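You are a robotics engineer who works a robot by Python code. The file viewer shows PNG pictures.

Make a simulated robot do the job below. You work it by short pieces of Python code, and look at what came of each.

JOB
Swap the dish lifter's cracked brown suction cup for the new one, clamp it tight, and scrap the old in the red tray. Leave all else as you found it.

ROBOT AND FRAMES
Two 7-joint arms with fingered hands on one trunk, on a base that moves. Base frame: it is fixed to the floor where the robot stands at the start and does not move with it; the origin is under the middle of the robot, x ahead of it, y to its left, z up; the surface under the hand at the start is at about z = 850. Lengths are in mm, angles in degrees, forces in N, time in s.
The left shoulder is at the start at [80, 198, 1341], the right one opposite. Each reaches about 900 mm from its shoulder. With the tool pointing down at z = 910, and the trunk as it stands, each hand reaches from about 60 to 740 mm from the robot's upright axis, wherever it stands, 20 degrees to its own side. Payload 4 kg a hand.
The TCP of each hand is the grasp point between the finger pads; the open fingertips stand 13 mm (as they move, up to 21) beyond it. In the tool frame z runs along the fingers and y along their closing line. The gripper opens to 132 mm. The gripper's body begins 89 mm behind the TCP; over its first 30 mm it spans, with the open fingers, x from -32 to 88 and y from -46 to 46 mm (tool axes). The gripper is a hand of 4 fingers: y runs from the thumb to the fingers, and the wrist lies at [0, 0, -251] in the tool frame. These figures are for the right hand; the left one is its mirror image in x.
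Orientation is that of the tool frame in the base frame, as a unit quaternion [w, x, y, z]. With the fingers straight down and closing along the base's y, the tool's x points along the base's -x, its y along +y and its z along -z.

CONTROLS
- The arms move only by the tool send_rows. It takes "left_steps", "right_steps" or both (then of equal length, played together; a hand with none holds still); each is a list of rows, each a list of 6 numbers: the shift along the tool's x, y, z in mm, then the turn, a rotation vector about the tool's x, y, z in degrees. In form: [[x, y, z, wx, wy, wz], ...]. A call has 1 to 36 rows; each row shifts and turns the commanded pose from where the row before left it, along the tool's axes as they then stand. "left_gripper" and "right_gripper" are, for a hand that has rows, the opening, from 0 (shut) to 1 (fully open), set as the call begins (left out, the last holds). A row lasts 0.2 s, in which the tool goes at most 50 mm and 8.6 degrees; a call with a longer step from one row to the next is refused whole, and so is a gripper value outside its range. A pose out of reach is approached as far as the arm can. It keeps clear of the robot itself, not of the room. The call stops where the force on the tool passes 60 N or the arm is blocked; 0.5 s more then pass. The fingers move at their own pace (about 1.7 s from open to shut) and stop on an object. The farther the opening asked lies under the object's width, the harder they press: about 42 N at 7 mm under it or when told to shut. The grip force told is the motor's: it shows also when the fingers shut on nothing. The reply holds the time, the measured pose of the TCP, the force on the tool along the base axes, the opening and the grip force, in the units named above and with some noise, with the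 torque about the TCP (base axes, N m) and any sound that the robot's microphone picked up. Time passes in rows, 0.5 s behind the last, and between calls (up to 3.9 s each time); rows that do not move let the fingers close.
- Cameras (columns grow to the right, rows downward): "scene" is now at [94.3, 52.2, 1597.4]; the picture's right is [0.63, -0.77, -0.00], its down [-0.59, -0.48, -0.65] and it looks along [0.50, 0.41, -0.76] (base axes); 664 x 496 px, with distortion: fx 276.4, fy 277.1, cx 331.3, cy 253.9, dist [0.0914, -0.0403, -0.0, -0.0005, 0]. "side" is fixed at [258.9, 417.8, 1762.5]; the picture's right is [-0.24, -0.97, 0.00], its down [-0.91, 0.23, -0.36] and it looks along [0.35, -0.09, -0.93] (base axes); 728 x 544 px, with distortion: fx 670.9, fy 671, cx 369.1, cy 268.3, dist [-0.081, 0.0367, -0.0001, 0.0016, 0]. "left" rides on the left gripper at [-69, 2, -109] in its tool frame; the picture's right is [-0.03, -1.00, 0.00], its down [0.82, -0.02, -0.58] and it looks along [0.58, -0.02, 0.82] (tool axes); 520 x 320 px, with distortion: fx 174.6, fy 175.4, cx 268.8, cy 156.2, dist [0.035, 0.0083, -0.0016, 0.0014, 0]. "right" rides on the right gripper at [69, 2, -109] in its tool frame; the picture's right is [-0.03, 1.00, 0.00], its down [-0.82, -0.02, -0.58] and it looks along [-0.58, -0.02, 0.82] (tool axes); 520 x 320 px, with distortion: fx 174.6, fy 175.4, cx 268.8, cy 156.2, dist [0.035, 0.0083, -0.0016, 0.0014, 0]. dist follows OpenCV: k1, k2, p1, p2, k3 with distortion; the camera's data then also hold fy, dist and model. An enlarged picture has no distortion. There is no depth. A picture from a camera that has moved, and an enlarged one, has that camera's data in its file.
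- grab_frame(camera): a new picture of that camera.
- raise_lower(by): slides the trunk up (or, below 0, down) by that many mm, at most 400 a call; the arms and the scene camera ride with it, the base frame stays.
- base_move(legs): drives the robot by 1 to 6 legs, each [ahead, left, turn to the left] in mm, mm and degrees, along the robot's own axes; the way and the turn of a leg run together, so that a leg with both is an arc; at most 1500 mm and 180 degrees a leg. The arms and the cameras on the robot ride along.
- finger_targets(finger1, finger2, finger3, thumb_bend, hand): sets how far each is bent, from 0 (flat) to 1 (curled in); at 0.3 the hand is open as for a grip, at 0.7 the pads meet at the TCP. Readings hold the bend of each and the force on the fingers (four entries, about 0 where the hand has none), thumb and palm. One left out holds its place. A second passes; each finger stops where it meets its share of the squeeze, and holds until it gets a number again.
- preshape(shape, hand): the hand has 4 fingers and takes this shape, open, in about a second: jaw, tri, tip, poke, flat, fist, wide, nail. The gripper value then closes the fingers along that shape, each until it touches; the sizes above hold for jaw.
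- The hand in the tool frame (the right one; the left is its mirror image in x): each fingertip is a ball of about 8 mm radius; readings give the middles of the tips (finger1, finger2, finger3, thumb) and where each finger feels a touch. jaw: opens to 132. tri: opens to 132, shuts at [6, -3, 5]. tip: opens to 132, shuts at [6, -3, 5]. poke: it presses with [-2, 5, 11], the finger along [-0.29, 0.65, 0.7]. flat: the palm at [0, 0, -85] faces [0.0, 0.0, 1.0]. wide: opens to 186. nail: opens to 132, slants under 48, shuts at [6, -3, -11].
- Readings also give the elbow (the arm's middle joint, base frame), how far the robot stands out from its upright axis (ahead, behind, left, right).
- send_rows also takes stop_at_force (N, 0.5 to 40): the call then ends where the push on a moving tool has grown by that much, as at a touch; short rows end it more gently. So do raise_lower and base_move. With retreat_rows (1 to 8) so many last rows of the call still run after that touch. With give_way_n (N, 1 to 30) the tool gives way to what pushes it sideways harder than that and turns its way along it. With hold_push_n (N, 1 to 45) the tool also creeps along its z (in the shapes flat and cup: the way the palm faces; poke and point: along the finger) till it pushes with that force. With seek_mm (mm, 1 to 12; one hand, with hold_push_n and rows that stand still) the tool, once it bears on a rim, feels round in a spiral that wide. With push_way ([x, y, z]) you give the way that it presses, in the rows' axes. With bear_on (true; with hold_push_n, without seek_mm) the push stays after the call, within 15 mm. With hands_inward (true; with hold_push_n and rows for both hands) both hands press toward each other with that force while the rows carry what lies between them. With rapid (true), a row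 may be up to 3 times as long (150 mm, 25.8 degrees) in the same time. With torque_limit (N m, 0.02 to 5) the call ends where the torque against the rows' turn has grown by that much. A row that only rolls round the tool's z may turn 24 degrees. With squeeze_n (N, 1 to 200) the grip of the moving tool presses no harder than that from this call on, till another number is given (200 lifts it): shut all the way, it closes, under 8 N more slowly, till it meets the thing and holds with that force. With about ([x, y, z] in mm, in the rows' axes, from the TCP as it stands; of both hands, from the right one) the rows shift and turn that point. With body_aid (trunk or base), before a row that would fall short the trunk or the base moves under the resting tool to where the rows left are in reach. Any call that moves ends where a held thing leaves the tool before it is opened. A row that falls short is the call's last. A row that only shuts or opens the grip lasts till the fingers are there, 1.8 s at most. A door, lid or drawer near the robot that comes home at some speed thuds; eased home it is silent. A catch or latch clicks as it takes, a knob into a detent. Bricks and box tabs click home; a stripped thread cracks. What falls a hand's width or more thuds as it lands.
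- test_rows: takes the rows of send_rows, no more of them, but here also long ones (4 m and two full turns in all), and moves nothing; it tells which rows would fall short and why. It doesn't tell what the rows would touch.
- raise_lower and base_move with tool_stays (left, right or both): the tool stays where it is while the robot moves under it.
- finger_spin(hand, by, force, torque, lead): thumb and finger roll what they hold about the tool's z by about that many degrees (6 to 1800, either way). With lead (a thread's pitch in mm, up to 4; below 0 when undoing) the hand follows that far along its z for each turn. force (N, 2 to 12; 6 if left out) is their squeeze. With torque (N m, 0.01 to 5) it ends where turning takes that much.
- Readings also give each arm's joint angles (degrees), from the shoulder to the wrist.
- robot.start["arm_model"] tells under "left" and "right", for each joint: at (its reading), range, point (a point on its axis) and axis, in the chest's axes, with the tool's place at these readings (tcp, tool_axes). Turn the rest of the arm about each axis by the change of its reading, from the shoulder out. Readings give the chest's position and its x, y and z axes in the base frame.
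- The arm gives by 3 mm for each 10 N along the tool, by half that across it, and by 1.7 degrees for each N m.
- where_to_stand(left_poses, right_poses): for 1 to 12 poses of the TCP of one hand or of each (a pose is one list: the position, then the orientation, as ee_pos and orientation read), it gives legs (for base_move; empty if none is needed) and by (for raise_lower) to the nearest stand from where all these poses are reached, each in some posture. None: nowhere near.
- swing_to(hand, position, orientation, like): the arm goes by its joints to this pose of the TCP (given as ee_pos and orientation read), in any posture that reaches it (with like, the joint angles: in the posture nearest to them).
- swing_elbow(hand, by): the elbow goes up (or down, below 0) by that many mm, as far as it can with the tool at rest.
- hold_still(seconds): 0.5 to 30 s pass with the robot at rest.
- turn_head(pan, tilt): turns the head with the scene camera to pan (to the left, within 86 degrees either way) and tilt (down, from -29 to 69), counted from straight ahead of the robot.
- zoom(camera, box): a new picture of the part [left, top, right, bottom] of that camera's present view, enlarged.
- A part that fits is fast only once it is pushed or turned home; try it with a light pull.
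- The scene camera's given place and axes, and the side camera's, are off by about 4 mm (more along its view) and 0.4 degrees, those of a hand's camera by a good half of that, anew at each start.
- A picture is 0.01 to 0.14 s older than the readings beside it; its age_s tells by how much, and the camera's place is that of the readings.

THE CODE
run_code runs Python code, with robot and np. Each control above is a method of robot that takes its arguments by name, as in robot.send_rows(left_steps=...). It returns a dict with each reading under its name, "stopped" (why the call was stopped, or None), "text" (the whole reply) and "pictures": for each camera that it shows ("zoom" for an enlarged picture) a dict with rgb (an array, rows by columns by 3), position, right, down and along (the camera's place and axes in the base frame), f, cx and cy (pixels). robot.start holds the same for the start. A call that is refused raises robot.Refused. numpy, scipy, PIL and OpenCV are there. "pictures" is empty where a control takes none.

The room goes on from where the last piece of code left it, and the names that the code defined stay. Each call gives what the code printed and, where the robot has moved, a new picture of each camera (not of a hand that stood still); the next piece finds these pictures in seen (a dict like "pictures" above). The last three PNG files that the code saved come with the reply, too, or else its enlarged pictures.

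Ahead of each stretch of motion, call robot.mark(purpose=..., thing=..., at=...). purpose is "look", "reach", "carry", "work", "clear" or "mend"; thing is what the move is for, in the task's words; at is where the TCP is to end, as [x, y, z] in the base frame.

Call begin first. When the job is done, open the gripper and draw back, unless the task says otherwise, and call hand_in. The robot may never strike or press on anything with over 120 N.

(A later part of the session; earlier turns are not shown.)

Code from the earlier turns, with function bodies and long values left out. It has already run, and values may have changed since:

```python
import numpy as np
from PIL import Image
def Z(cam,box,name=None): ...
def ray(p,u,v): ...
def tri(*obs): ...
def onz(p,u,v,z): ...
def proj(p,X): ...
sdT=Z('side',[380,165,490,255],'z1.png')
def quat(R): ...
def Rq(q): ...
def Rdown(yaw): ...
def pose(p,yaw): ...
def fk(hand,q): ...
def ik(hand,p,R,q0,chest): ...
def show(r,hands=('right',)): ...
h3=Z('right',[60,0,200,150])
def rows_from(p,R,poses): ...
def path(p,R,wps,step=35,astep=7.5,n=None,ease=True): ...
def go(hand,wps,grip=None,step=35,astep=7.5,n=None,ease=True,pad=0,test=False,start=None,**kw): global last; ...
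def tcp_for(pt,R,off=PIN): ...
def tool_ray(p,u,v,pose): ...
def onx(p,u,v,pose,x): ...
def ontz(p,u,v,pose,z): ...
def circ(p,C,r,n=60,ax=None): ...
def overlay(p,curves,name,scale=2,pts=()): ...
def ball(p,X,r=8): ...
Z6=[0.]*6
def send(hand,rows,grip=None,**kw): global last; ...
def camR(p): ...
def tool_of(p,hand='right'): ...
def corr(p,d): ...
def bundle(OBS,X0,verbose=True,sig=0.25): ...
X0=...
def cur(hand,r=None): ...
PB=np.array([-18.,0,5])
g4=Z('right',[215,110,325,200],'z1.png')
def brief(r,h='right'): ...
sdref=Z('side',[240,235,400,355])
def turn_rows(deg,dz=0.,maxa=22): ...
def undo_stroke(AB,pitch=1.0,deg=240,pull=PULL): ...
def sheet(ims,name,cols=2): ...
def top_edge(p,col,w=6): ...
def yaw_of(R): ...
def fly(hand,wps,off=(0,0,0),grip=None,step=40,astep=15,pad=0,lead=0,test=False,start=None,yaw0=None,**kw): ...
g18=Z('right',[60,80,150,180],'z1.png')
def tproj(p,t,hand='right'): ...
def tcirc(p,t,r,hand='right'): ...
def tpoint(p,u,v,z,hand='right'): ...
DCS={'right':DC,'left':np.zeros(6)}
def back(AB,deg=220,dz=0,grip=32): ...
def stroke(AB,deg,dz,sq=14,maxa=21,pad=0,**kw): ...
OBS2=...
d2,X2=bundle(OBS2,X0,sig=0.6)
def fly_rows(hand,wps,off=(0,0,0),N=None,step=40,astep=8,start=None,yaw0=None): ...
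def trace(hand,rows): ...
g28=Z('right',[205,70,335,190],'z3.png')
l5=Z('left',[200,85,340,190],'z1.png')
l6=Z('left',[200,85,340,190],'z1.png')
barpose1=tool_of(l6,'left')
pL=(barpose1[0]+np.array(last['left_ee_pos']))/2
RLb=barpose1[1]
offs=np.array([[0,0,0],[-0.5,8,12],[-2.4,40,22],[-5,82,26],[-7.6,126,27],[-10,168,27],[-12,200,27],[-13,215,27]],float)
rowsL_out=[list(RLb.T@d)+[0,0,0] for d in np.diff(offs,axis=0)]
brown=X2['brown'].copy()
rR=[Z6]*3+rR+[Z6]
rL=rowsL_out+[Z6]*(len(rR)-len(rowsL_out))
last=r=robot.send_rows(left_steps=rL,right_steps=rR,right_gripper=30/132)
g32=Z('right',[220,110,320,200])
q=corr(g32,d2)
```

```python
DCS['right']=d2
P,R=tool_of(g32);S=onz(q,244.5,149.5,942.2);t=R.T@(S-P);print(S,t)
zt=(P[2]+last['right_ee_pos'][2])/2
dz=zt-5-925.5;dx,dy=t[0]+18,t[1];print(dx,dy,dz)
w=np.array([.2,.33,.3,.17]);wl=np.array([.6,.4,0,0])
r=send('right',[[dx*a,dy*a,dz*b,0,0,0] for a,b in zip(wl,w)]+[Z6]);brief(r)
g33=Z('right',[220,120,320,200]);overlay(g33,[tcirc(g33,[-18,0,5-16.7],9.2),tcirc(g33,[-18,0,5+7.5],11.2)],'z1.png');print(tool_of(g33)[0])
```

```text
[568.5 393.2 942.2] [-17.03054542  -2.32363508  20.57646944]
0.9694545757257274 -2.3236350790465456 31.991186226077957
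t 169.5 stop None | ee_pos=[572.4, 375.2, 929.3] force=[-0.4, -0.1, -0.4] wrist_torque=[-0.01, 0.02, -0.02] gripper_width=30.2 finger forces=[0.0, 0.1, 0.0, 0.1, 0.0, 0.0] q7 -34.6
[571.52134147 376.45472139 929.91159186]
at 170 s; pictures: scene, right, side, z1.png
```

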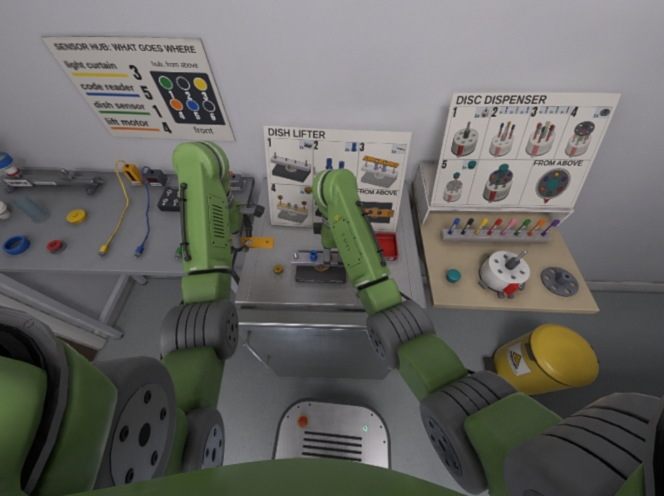

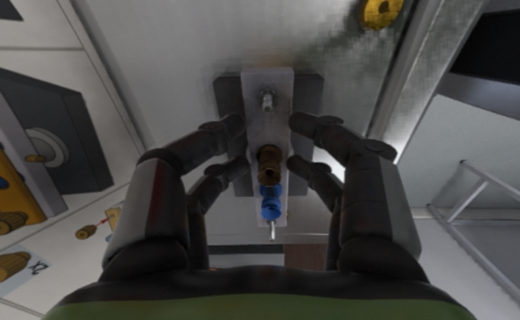

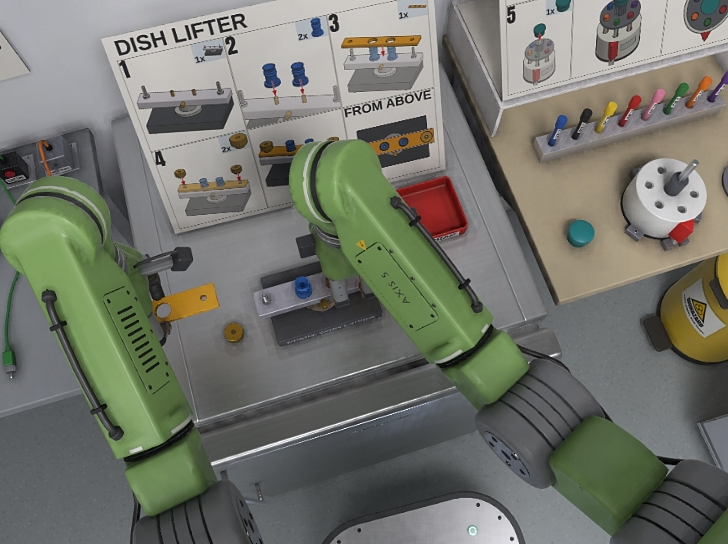

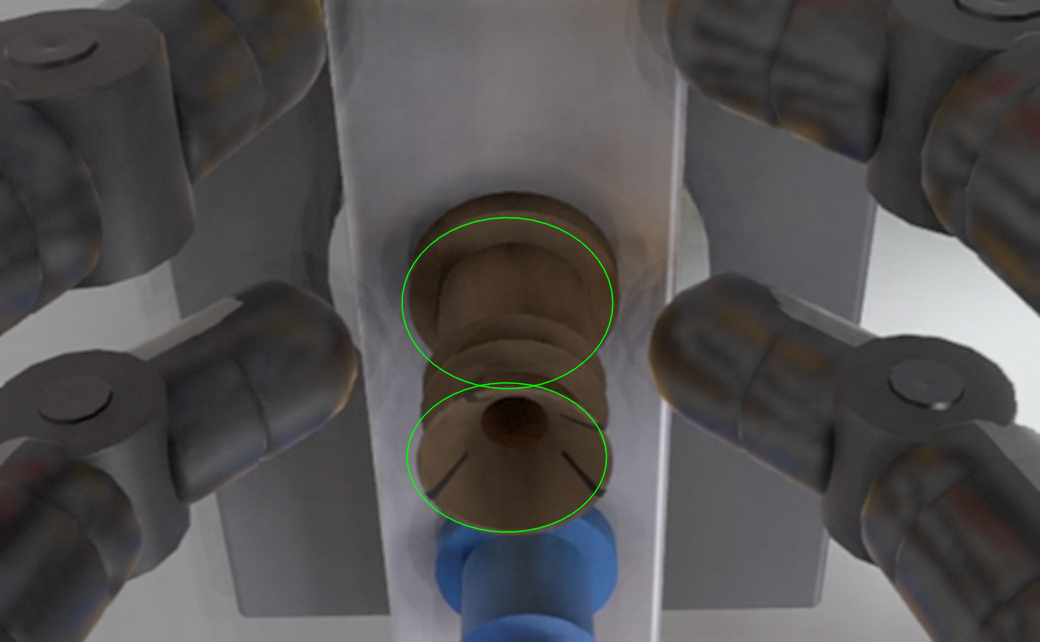

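```python
r=send('right',[[0,0.7,0,0,0,0]]+[Z6]*4,grip=4/132,squeeze_n=14);brief(r);print(r['right_fingertips'])
g34=Z('right',[220,120,320,200]);print(tool_of(g34)[0])
robot.mark(purpose='work',thing="pull off the cracked brown suction cup",at=[570,375,960])
r=send('right',[[0,0,-2,0,0,0]]*3+[[0,0,-4.5,0,0,0]]*5,stop_at_force=10);brief(r)
g35=Z('right',[220,120,320,200]);sheet([g34['rgb'],g35['rgb']],'z1.png');print(tool_of(g35)[0])
a=Z('side',[240,235,400,355]);Image.fromarray(((a['rgb'].astype(int)+sdref['rgb'])//2).astype(np.uint8)).save('z2.png')
```

```text
t 175.5 stop None | ee_pos=[571.2, 375.0, 928.3] force=[-1.5, 1.2, 0.1] mean force=[-0.74, 1.84, -0.59] wrist_torque=[0.02, 0.0, 0.02] gripper_width=8.2 finger forces=[0.1, 11.3, 10.9, 0.0, 0.0, 0.0] touch=[None, [-16.0, 10.4, 7.0], [-15.9, -7.8, 6.9], None] q7 -34.4
[[18.2, 6.0, 2.4], [-17.4, 13.2, 4.3], [-18.1, -12.4, 3.7], [17.2, -4.1, 2.9]]
[571.10321921 377.62802605 930.21956538]
t 177.5 stop None | ee_pos=[570.9, 375.7, 957.7] force=[0.8, -0.3, 0.3] wrist_torque=[0.0, 0.03, 0.02] gripper_width=8.1 finger forces=[0.0, 11.1, 11.3, 0.0, 0.0, 0.1] touch=[None, [-16.5, 9.8, 8.5], [-15.4, -9.3, 8.6], None] q7 -40.4
[570.99332008 375.40038939 958.69687082]
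at 178 s; pictures: scene, right, side, z1.png, z2.png
```

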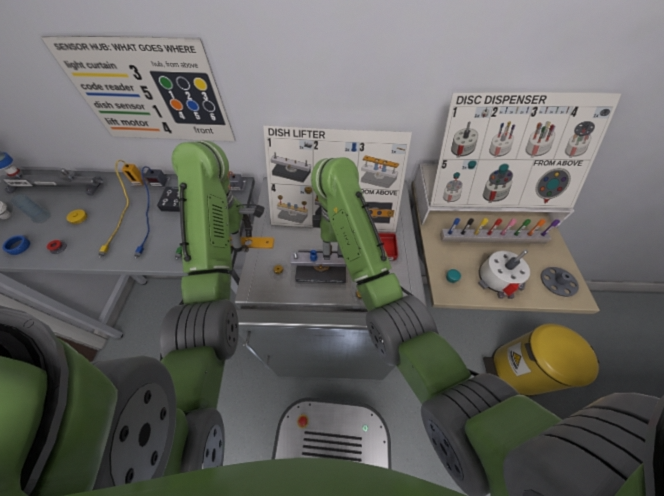

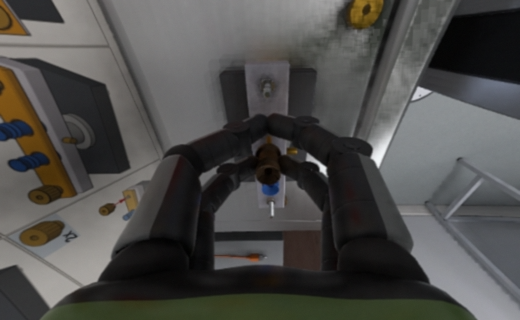

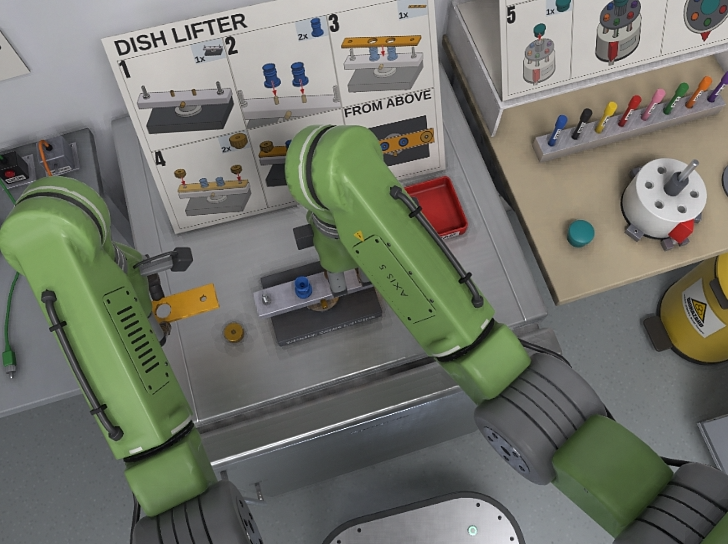

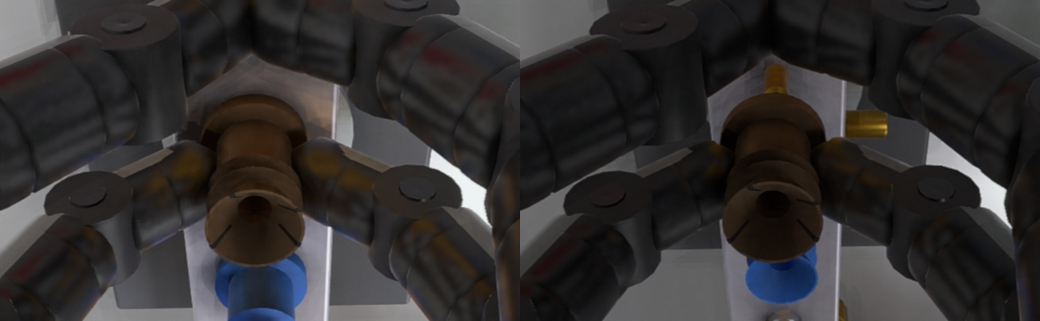

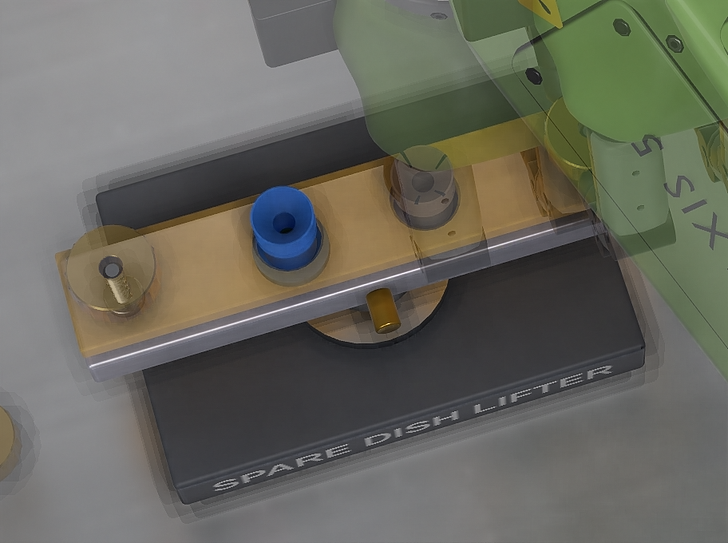

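```python
cup_ref=g35;cup_pose=tool_of(g35)
full28=None
for z in (870,875):
    print(z,[onz(corr(h3,d2),*u,z)[:2] for u in ((202,194),(345,177),(384,295))],[onz(corr(g28,d2),*u,z)[:2] for u in ((135,158),(113,0),(2,158))])
    print('  side',[onz(sdT,*u,z+12)[:2] for u in ((110,152),(448,66),(563,368),(215,472))])
# wall height from the side view: label face
print(onz(sdT,222,470,885),[proj(sdT,onz(sdT,222,470,885)-[0,0,h]).round() for h in (15,20,25)])
# card lean
a=robot.start['pictures']
cs=Z('side',[95,20,215,110]);cs2=Z('scene',[255,118,315,163]);Image.fromarray(cs['rgb']).save('z1.png');Image.fromarray(cs2['rgb']).save('z2.png')
```

```text
870 [array([618.8, 182.2]), array([610.1, 280.2]), array([697.2, 281.4])] [array([616.8, 275.1]), array([617.6, 199.6]), array([686.4, 277.4])]
  side [array([695.2, 271.7]), array([697.8, 184.7]), array([612.6, 181.3]), array([606.9, 269.4])]
875 [array([617.5, 186.6]), array([609. , 282.8]), array([694.4, 284. ])] [array([615.5, 272.5]), array([616.3, 198.7]), array([683.5, 274.8])]
  side [array([692.7, 272.6]), array([695.3, 186. ]), array([610.6, 182.7]), array([604.9, 270.2])]
[605.8 268.2 885. ] [array([218., 495.]), array([217., 503.]), array([216., 511.])]
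at 178 s; pictures: z1.png, z2.png
```

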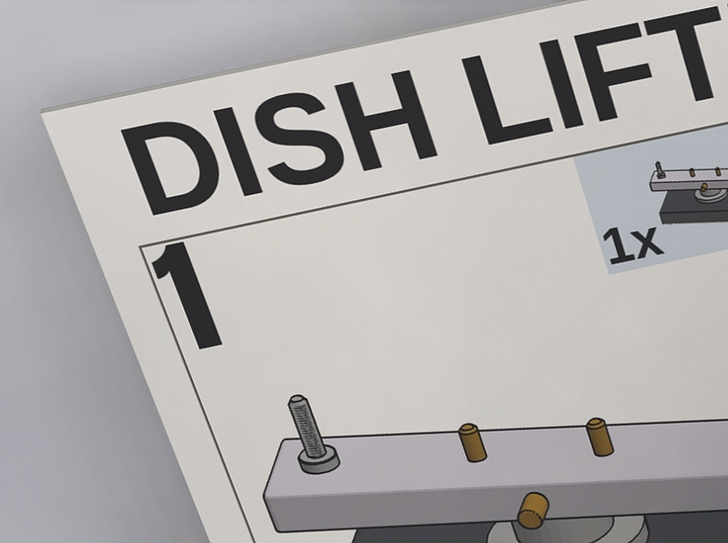

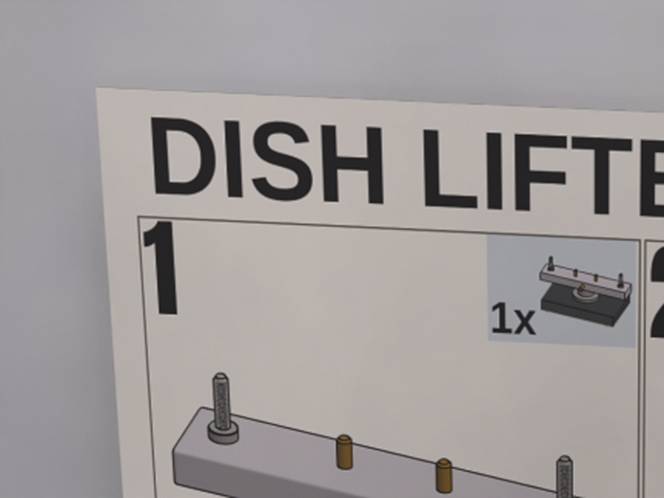

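```python
ct=tri((cs,41,113),(cs2,96,88));print('card top',ct)
assert ct[0][0]>820
robot.mark(purpose='carry',thing="cracked brown suction cup",at=[657,224,868])
r=fly('right',[([592,360,966],93.45),([645,262,950],93.45),([656,243,915],93.45),([656,243,874],93.45)],PB,astep=8,step=32);brief(r)
g36=Z('right',[180,80,360,220],'z1.png')
r=send('right',[[0,0,3,0,0,0]]*2+[[0,0,2,0,0,0]]*5,stop_at_force=2);brief(r)
g37=Z('right',[180,80,360,220],'z2.png')
```

```text
card top (array([ 865.6,  601.9, 1117. ]), [1.0, 1.0])
t 180.4 stop None | ee_pos=[657.7, 226.2, 878.3] force=[0.2, 0.2, -0.6] wrist_torque=[-0.02, 0.01, -0.01] gripper_width=8.1 finger forces=[0.0, 10.9, 11.1, 0.0, 0.0, 0.1] touch=[None, [-16.0, 10.1, 7.4], [-15.6, -9.8, 7.8], None] q7 -38.7
t 182.0 stop stopped in row 5 (right hand): the force on the tool changed by as much as was asked; the commanded pose now lies on the row's line, as far along as the tool got | ee_pos=[658.3, 227.0, 871.3] force=[0.6, 0.9, -0.2] wrist_torque=[-0.03, 0.01, 0.02] gripper_width=8.1 finger forces=[0.0, 10.6, 10.8, 0.0, 0.0, 0.0] touch=[None, [-15.6, 9.5, 7.9], [-16.5, -8.7, 7.0], None] q7 -37.5
at 182 s; pictures: scene, right, side, z1.png, z2.png
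```

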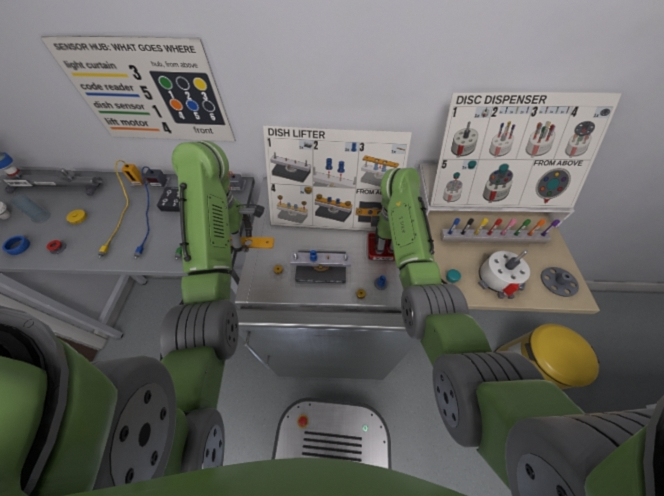

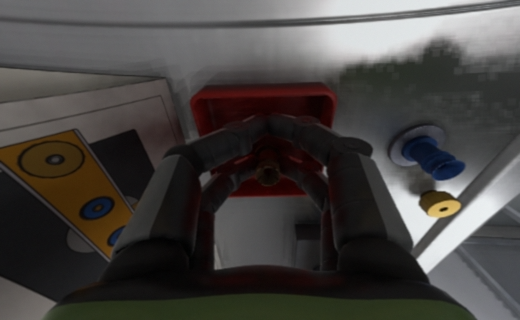

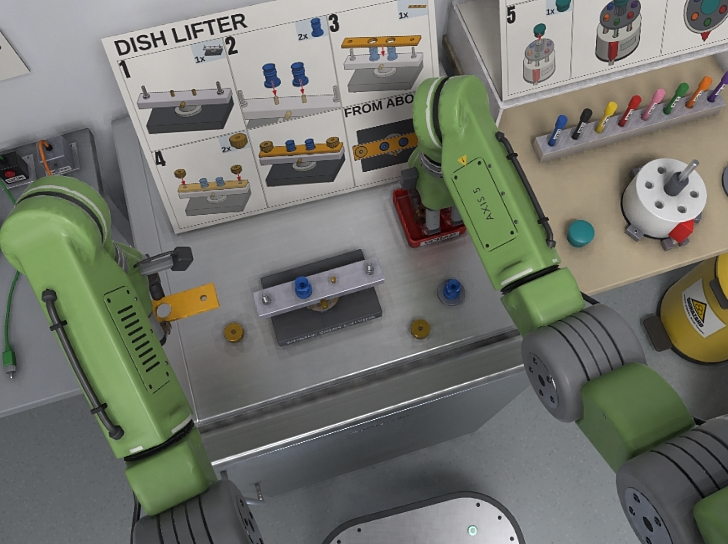

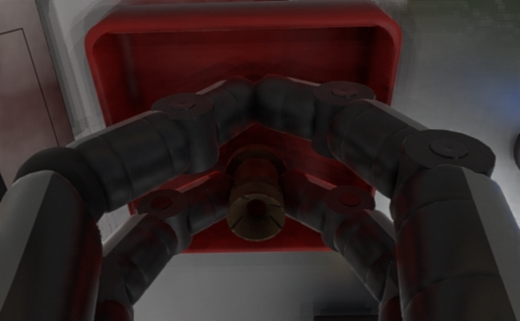

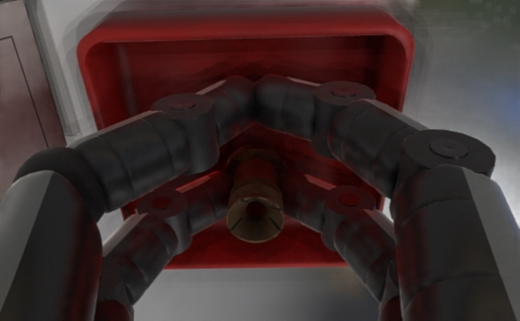

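```python
robot.mark(purpose='clear',thing="cracked brown suction cup",at=[657,226,915])
r=send('right',[Z6]*3,grip=28/132);brief(r)
g38=Z('right',[380,110,480,225],'z1.png')
sd_nip=Z('side',[290,245,390,320],'z2.png');sc_nip=Z('scene',[300,240,352,279],'z3.png')
```

```text
t 183.7 stop None | ee_pos=[659.1, 226.0, 871.5] force=[-0.4, 0.6, 3.1] mean force=[0.27, -0.01, 1.53] wrist_torque=[0.04, 0.05, 0.0] gripper_width=29.4 finger forces=[1.0, 1.5, 1.7, 0.0, 0.0, 0.0] touch=[[17.9, 42.3, -3.1], [-17.9, 41.8, -2.1], [-17.9, -41.9, -2.7], None] q7 -37.6
at 184 s; pictures: scene, right, side, z1.png, z2.png, z3.png
```

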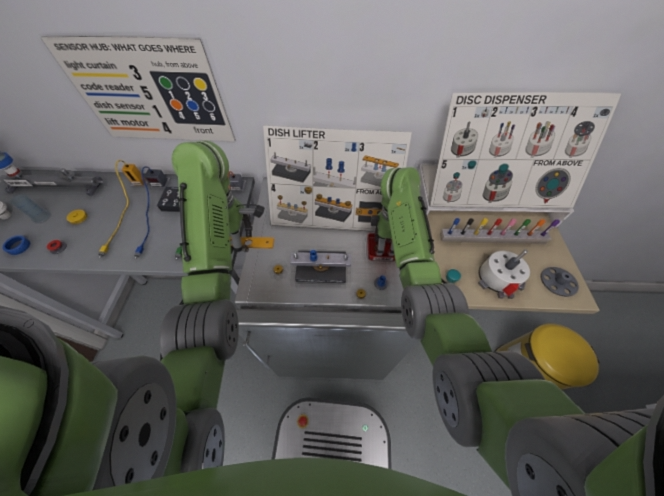

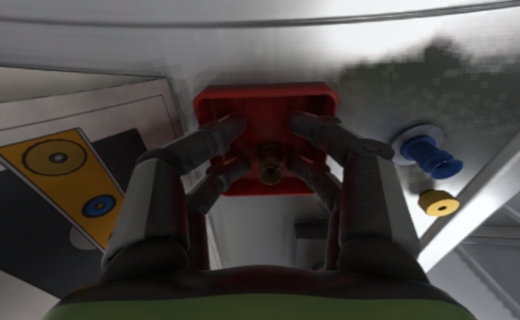

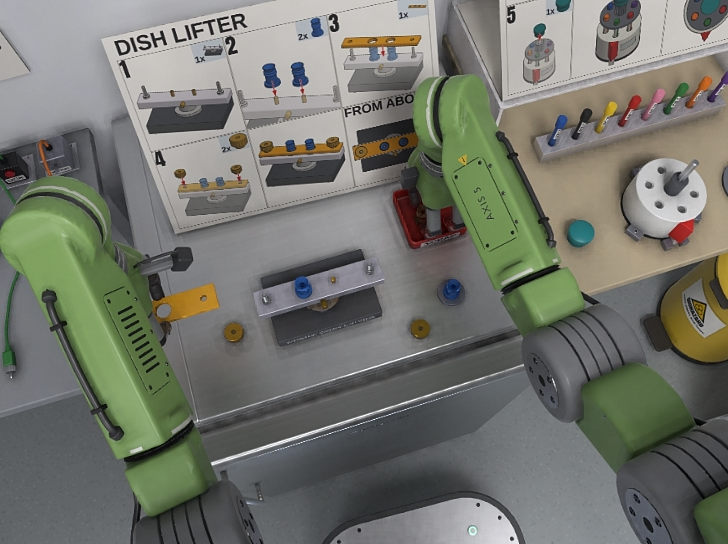

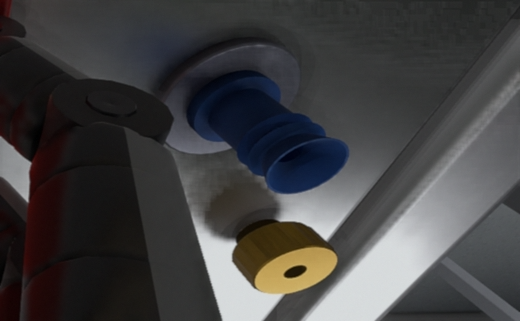

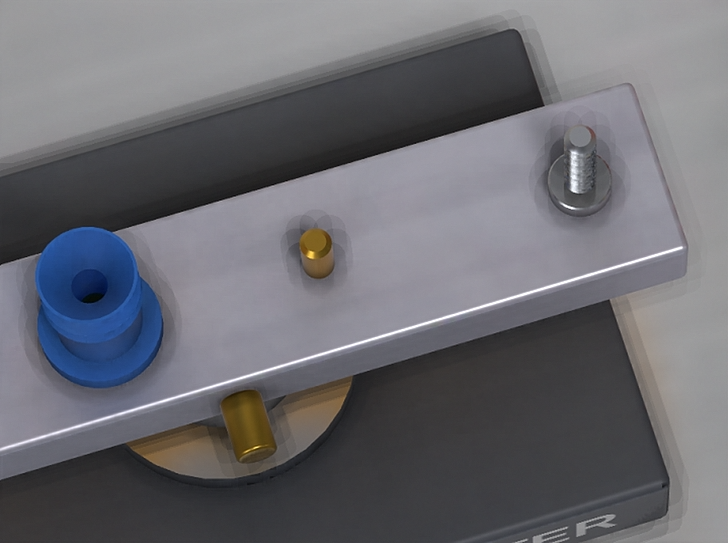

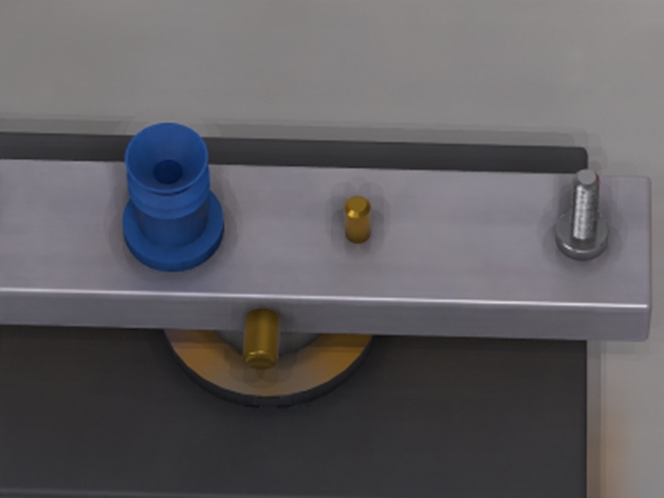

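```python
OBS3=OBS2+[('new',g38,307.5,165),('new',g28,301,90),('nutRt',g38,295,271),('nutRt',g18,220,96.5),('nutRt',g28,369,191),('brown',g32,244.5,149.5),('blue',g32,250,270)]
X0['nutRt']=np.array([490,291,868.])
d3,X3=bundle(OBS3,X0,sig=0.6)
new=X3['new']
p,R=cur('right');pb=p+R@PB
robot.mark(purpose='reach',thing="new blue suction cup",at=list(tcp_for([new[0],new[1],866],Rdown(93.45),PB)))
r=fly('right',[(pb+[0,0,32],93.45),([625,241,915],93.45),([560,233,912],93.45),([new[0],new[1],897],93.45)],PB,astep=8,step=30,pad=1);brief(r)
g39=Z('right',[220,110,320,200]);q=corr(g39,d3)
overlay(q,[circ(q,new,9.2),circ(q,new-[0,0,24.2],11.2)],'z1.png');print(tool_of(g39)[0])
a=Z('side',[380,165,490,255]);Image.fromarray(((a['rgb'].astype(int)+sdT['rgb'])//2).astype(np.uint8)).save('z2.png')
```

```text
d [ 0.45 -0.61 -0.49  0.07  0.05  0.15] [0.28 0.92 1.24 0.11 0.07 0.09] rms 0.49
barFL [578.5 502.7 922.8] [0.5 0.4 2. ]
barFR [588.9 328.3 923.2] [0.4 0.5 1.8]
barNL [546.8 501.  921.2] [0.4 0.4 2.2]
barNR [557.7 326.4 923.4] [0.4 0.5 1.8]
blue [566.  434.7 942.2] [0.4 0.7 1.8]
brown [568.6 393.6 941.6] [0.4 0.5 1.8]
new [534.  231.4 882.1] [0.3 0.4 1.6]
nutL [563.4 485.8 941.3] [0.4 0.5 1.7]
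nutR [572.  342.6 941.6] [0.3 0.4 1.6]
nutRt [489.9 291.4 867.2] [0.4 0.5 1.6]
t 185.6 stop None | ee_pos=[534.1, 214.4, 900.4] force=[0.4, -0.8, 0.5] wrist_torque=[0.03, 0.02, 0.01] gripper_width=29.0 finger forces=[0.1, 0.0, 0.1, 0.0, 0.0, 0.0] q7 -55.0
[534.98942201 213.7692998  901.54409423]
at 186 s; pictures: scene, right, side, z1.png, z2.png
```

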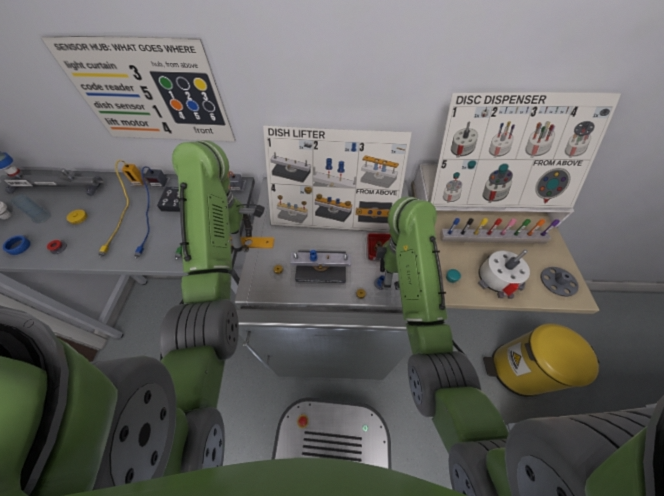

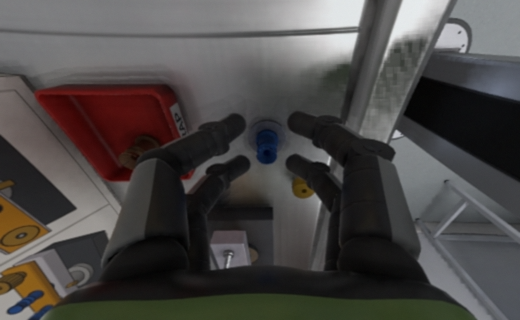

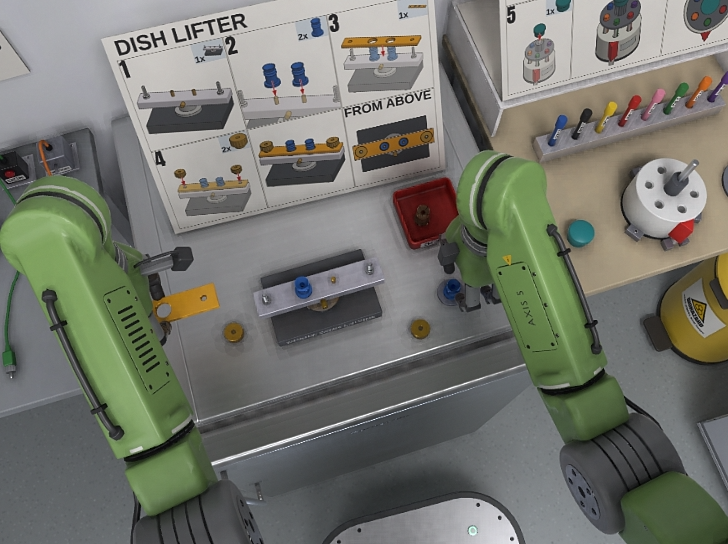

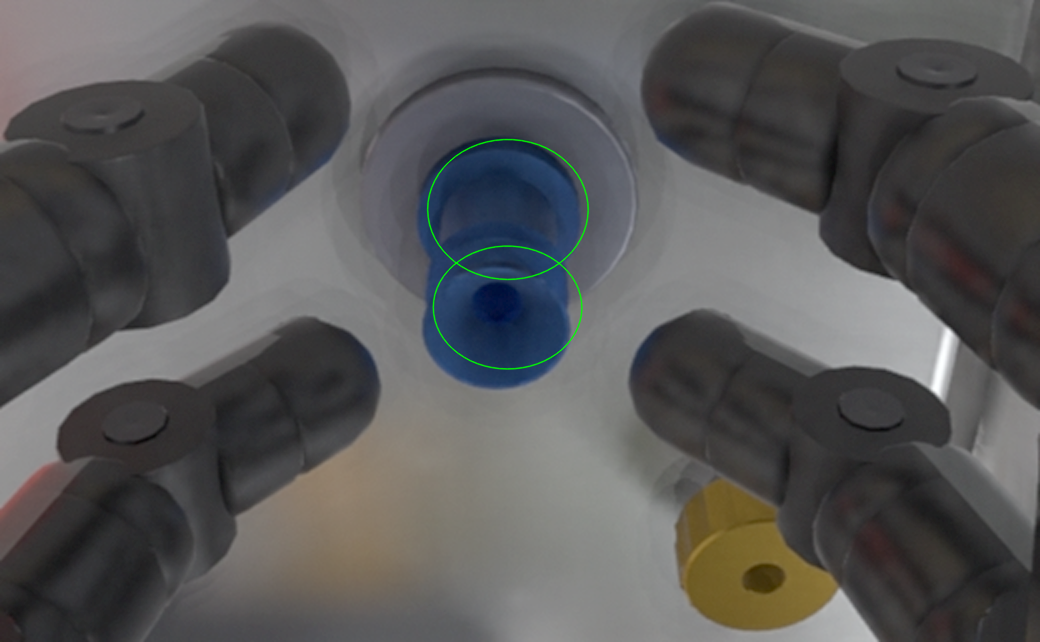

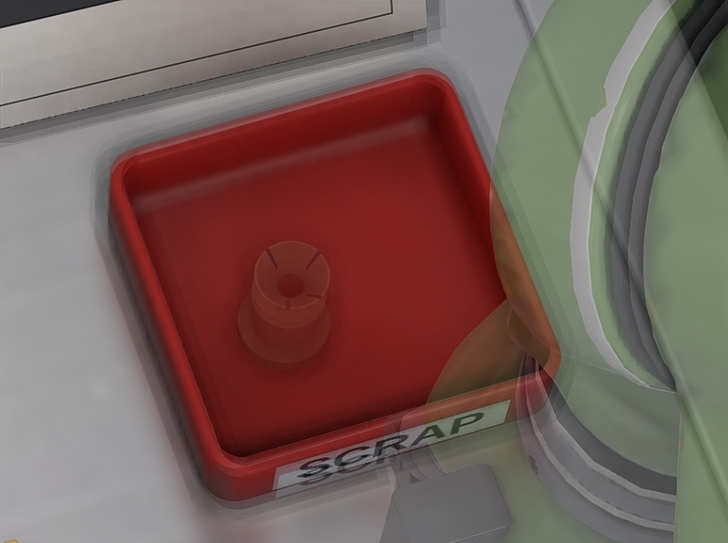

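```python
DCS['right']=d3
print('check nut g4',[tpoint(g4,252,208,z) for z in (-3,-2,-1)],'brown g34',[tpoint(g34,255,228,z) for z in (-13.5,-12.5,-11.5)])
zt=(tool_of(g39)[0][2]+last['right_ee_pos'][2])/2;tz=zt-882.1
t=tpoint(g39,248.5,163.5,tz);print(t)
dx,dy,dz=t[0]+18,t[1],tz+11.2
r=send('right',[[dx*a,dy*a,dz*b,0,0,0] for a,b in zip(wl,w)]+[Z6]);brief(r)
g40=Z('right',[220,120,320,200]);overlay(g40,[tcirc(g40,[-18,0,-11.2],9.2),tcirc(g40,[-18,0,13],11.2)],'z1.png');print(tool_of(g40)[0])
```

```text
check nut g4 [array([-16.45,  -0.36,  -3.  ]), array([-17.26,  -0.39,  -2.  ]), array([-18.08,  -0.41,  -1.  ])] brown g34 [array([-15.87,   0.44, -13.5 ]), array([-16.76,   0.42, -12.5 ]), array([-17.66,   0.4 , -11.5 ])]
[-19.96  -1.36  18.87]
t 186.7 stop None | ee_pos=[534.6, 215.4, 870.8] force=[0.5, -0.1, -0.1] wrist_torque=[0.02, -0.01, -0.03] gripper_width=29.0 finger forces=[0.0, 0.0, 0.1, 0.0, 0.0, 0.0] q7 -48.5
[535.29076961 215.31397385 870.51090623]
at 187 s; pictures: scene, right, side, z1.png
```

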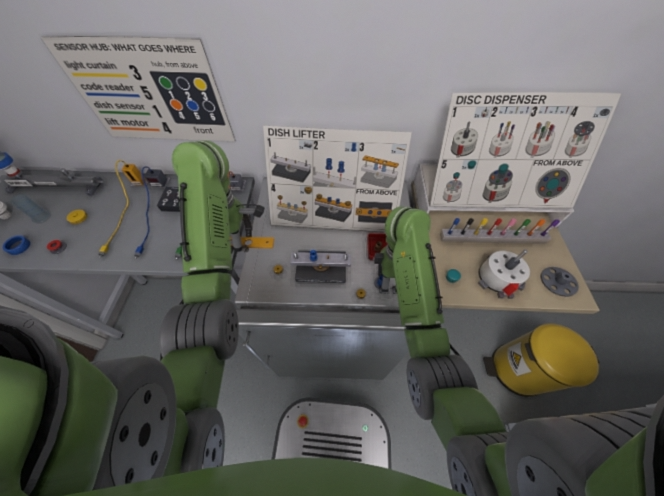

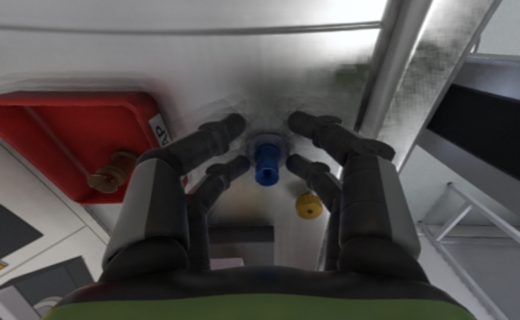

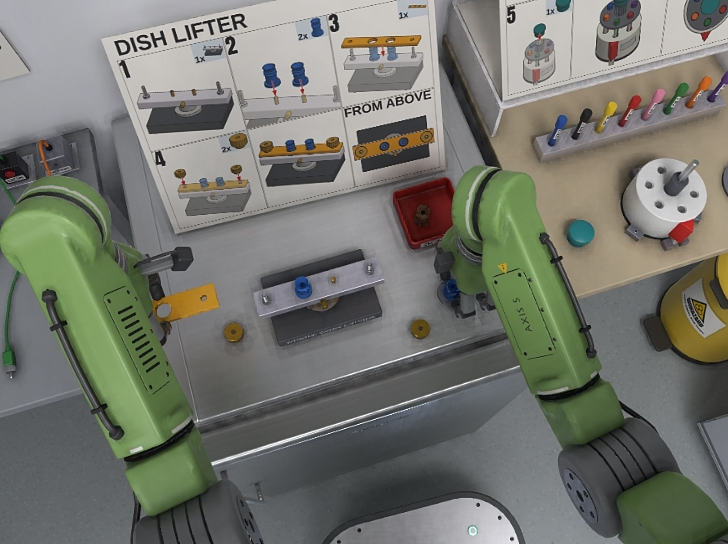

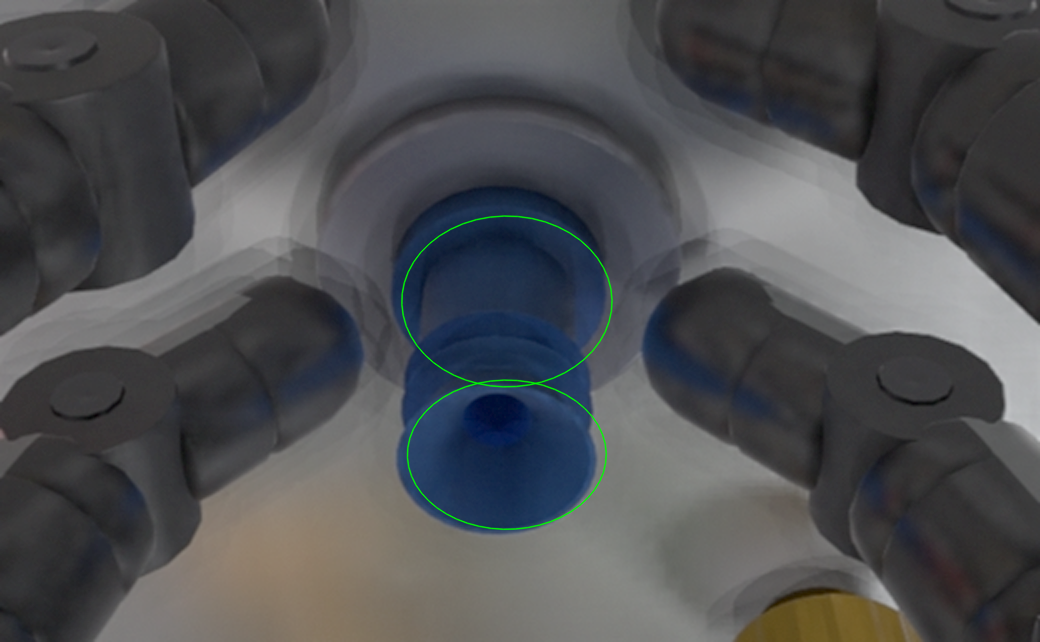

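```python
r=send('right',[[0,-0.6,0,0,0,0]]+[Z6]*4,grip=4/132,squeeze_n=14);brief(r);print(r['right_fingertips'])
g41=Z('right',[220,120,320,200])
robot.mark(purpose='carry',thing="new blue suction cup",at=[570,375.6,930])
r=send('right',[[0,0,-2.5,0,0,0]]*2+[[0,0,-5,0,0,0]]*4,stop_at_force=8);brief(r)
g42=Z('right',[220,120,320,200]);sheet([g41['rgb'],g42['rgb'],g34['rgb'],g35['rgb']],'z1.png');print(tool_of(g42)[0])
a=Z('side',[410,255,490,320],'z2.png')
```

```text
t 192.7 stop None | ee_pos=[534.5, 215.9, 871.0] force=[-0.7, 0.7, 0.2] mean force=[0.23, 0.97, 0.05] wrist_torque=[0.03, -0.02, -0.02] gripper_width=9.0 finger forces=[0.1, 12.4, 12.7, 0.0, 0.0, 0.1] touch=[None, [-15.5, 9.0, 9.9], [-15.9, -10.4, 9.0], None] q7 -48.4
[[18.2, 5.0, 2.7], [-17.1, 12.8, 4.7], [-18.0, -13.5, 5.5], [18.4, -6.5, 2.4]]
t 194.3 stop None | ee_pos=[536.4, 215.3, 896.2] force=[0.1, -0.2, -0.4] wrist_torque=[-0.03, 0.03, 0.01] gripper_width=9.0 finger forces=[0.0, 12.6, 12.7, 0.1, 0.1, 0.0] touch=[None, [-15.2, 8.7, 10.4], [-16.1, -10.8, 9.3], None] q7 -53.6
[535.6713682  215.53111615 896.22023281]
at 194 s; pictures: scene, right, side, z1.png, z2.png
```

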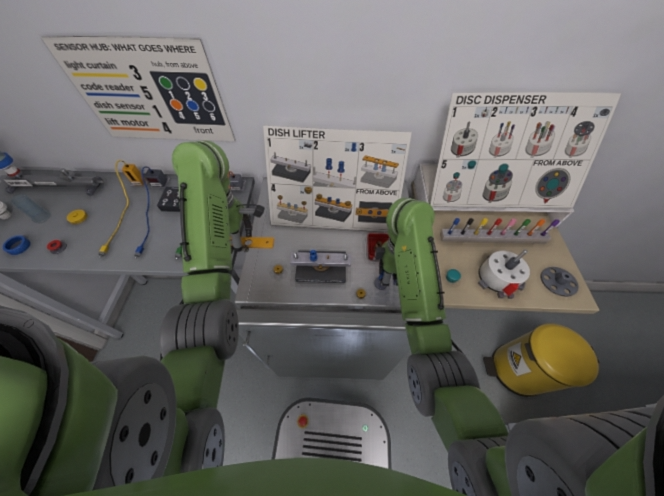

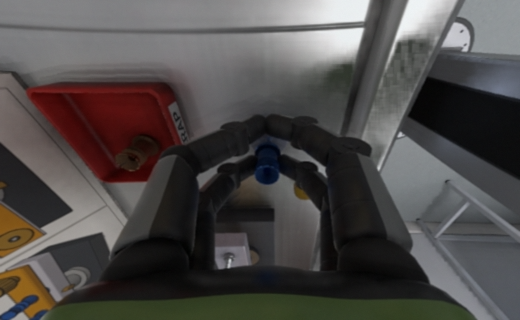

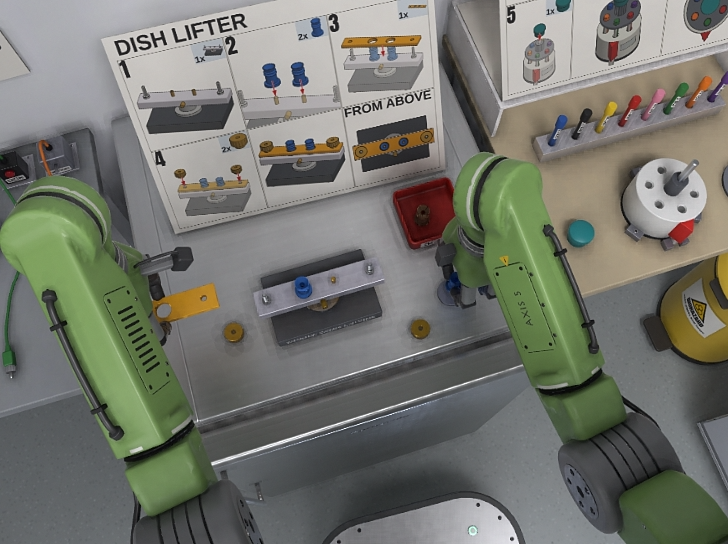

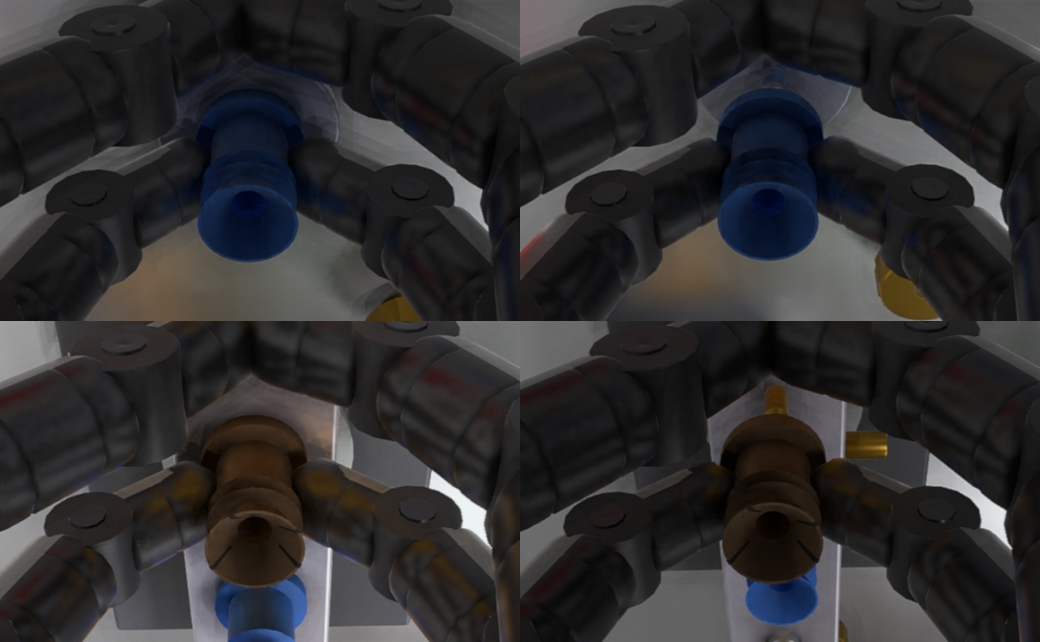

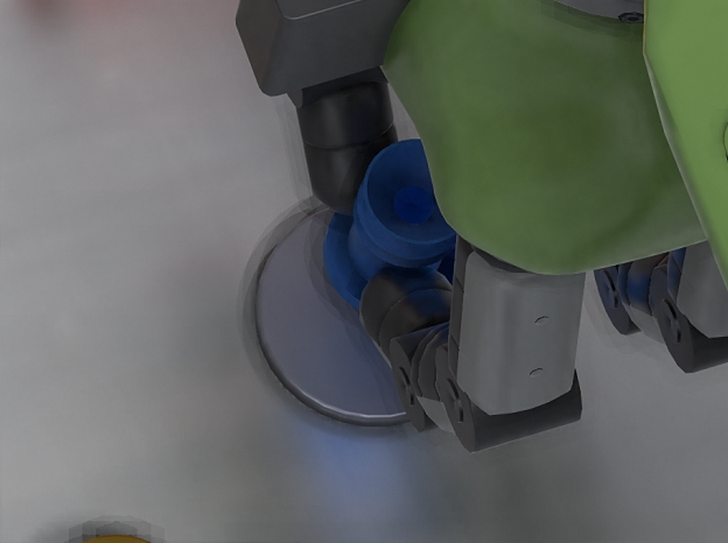

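```python
CB=np.array([-17.,-0.5,5])
nip=X3['brown'].copy()
r=fly('right',[([545,262,945],93.45),([562,330,966],93.45),([nip[0],nip[1]-12,960],93.45),([nip[0],nip[1],953.5],93.45)],CB,astep=8,step=30,pad=2);brief(r)
g43=Z('right',[220,120,320,200]);print(tool_of(g43)[0],cup_pose[0])
g43b=Z('right',[245,125,290,165]);overlay(g43b,[],'z2.png')
overlay(g35,[],'z3.png');overlay(g43,[],'z1.png')
```

```text
t 196.4 stop None | ee_pos=[567.7, 379.0, 958.6] force=[0.3, 0.2, 1.3] mean force=[0.05, 0.55, 0.18] wrist_torque=[-0.03, -0.02, 0.02] gripper_width=8.9 finger forces=[0.1, 12.2, 12.5, 0.0, 0.0, 0.0] touch=[None, [-15.4, 9.4, 10.5], [-15.9, -10.5, 10.0], None] q7 -41.7
[568.47352497 378.5113573  959.43604933] [570.99332008 375.40038939 958.69687082]
at 196 s; pictures: scene, right, side, z2.png, z3.png, z1.png
```

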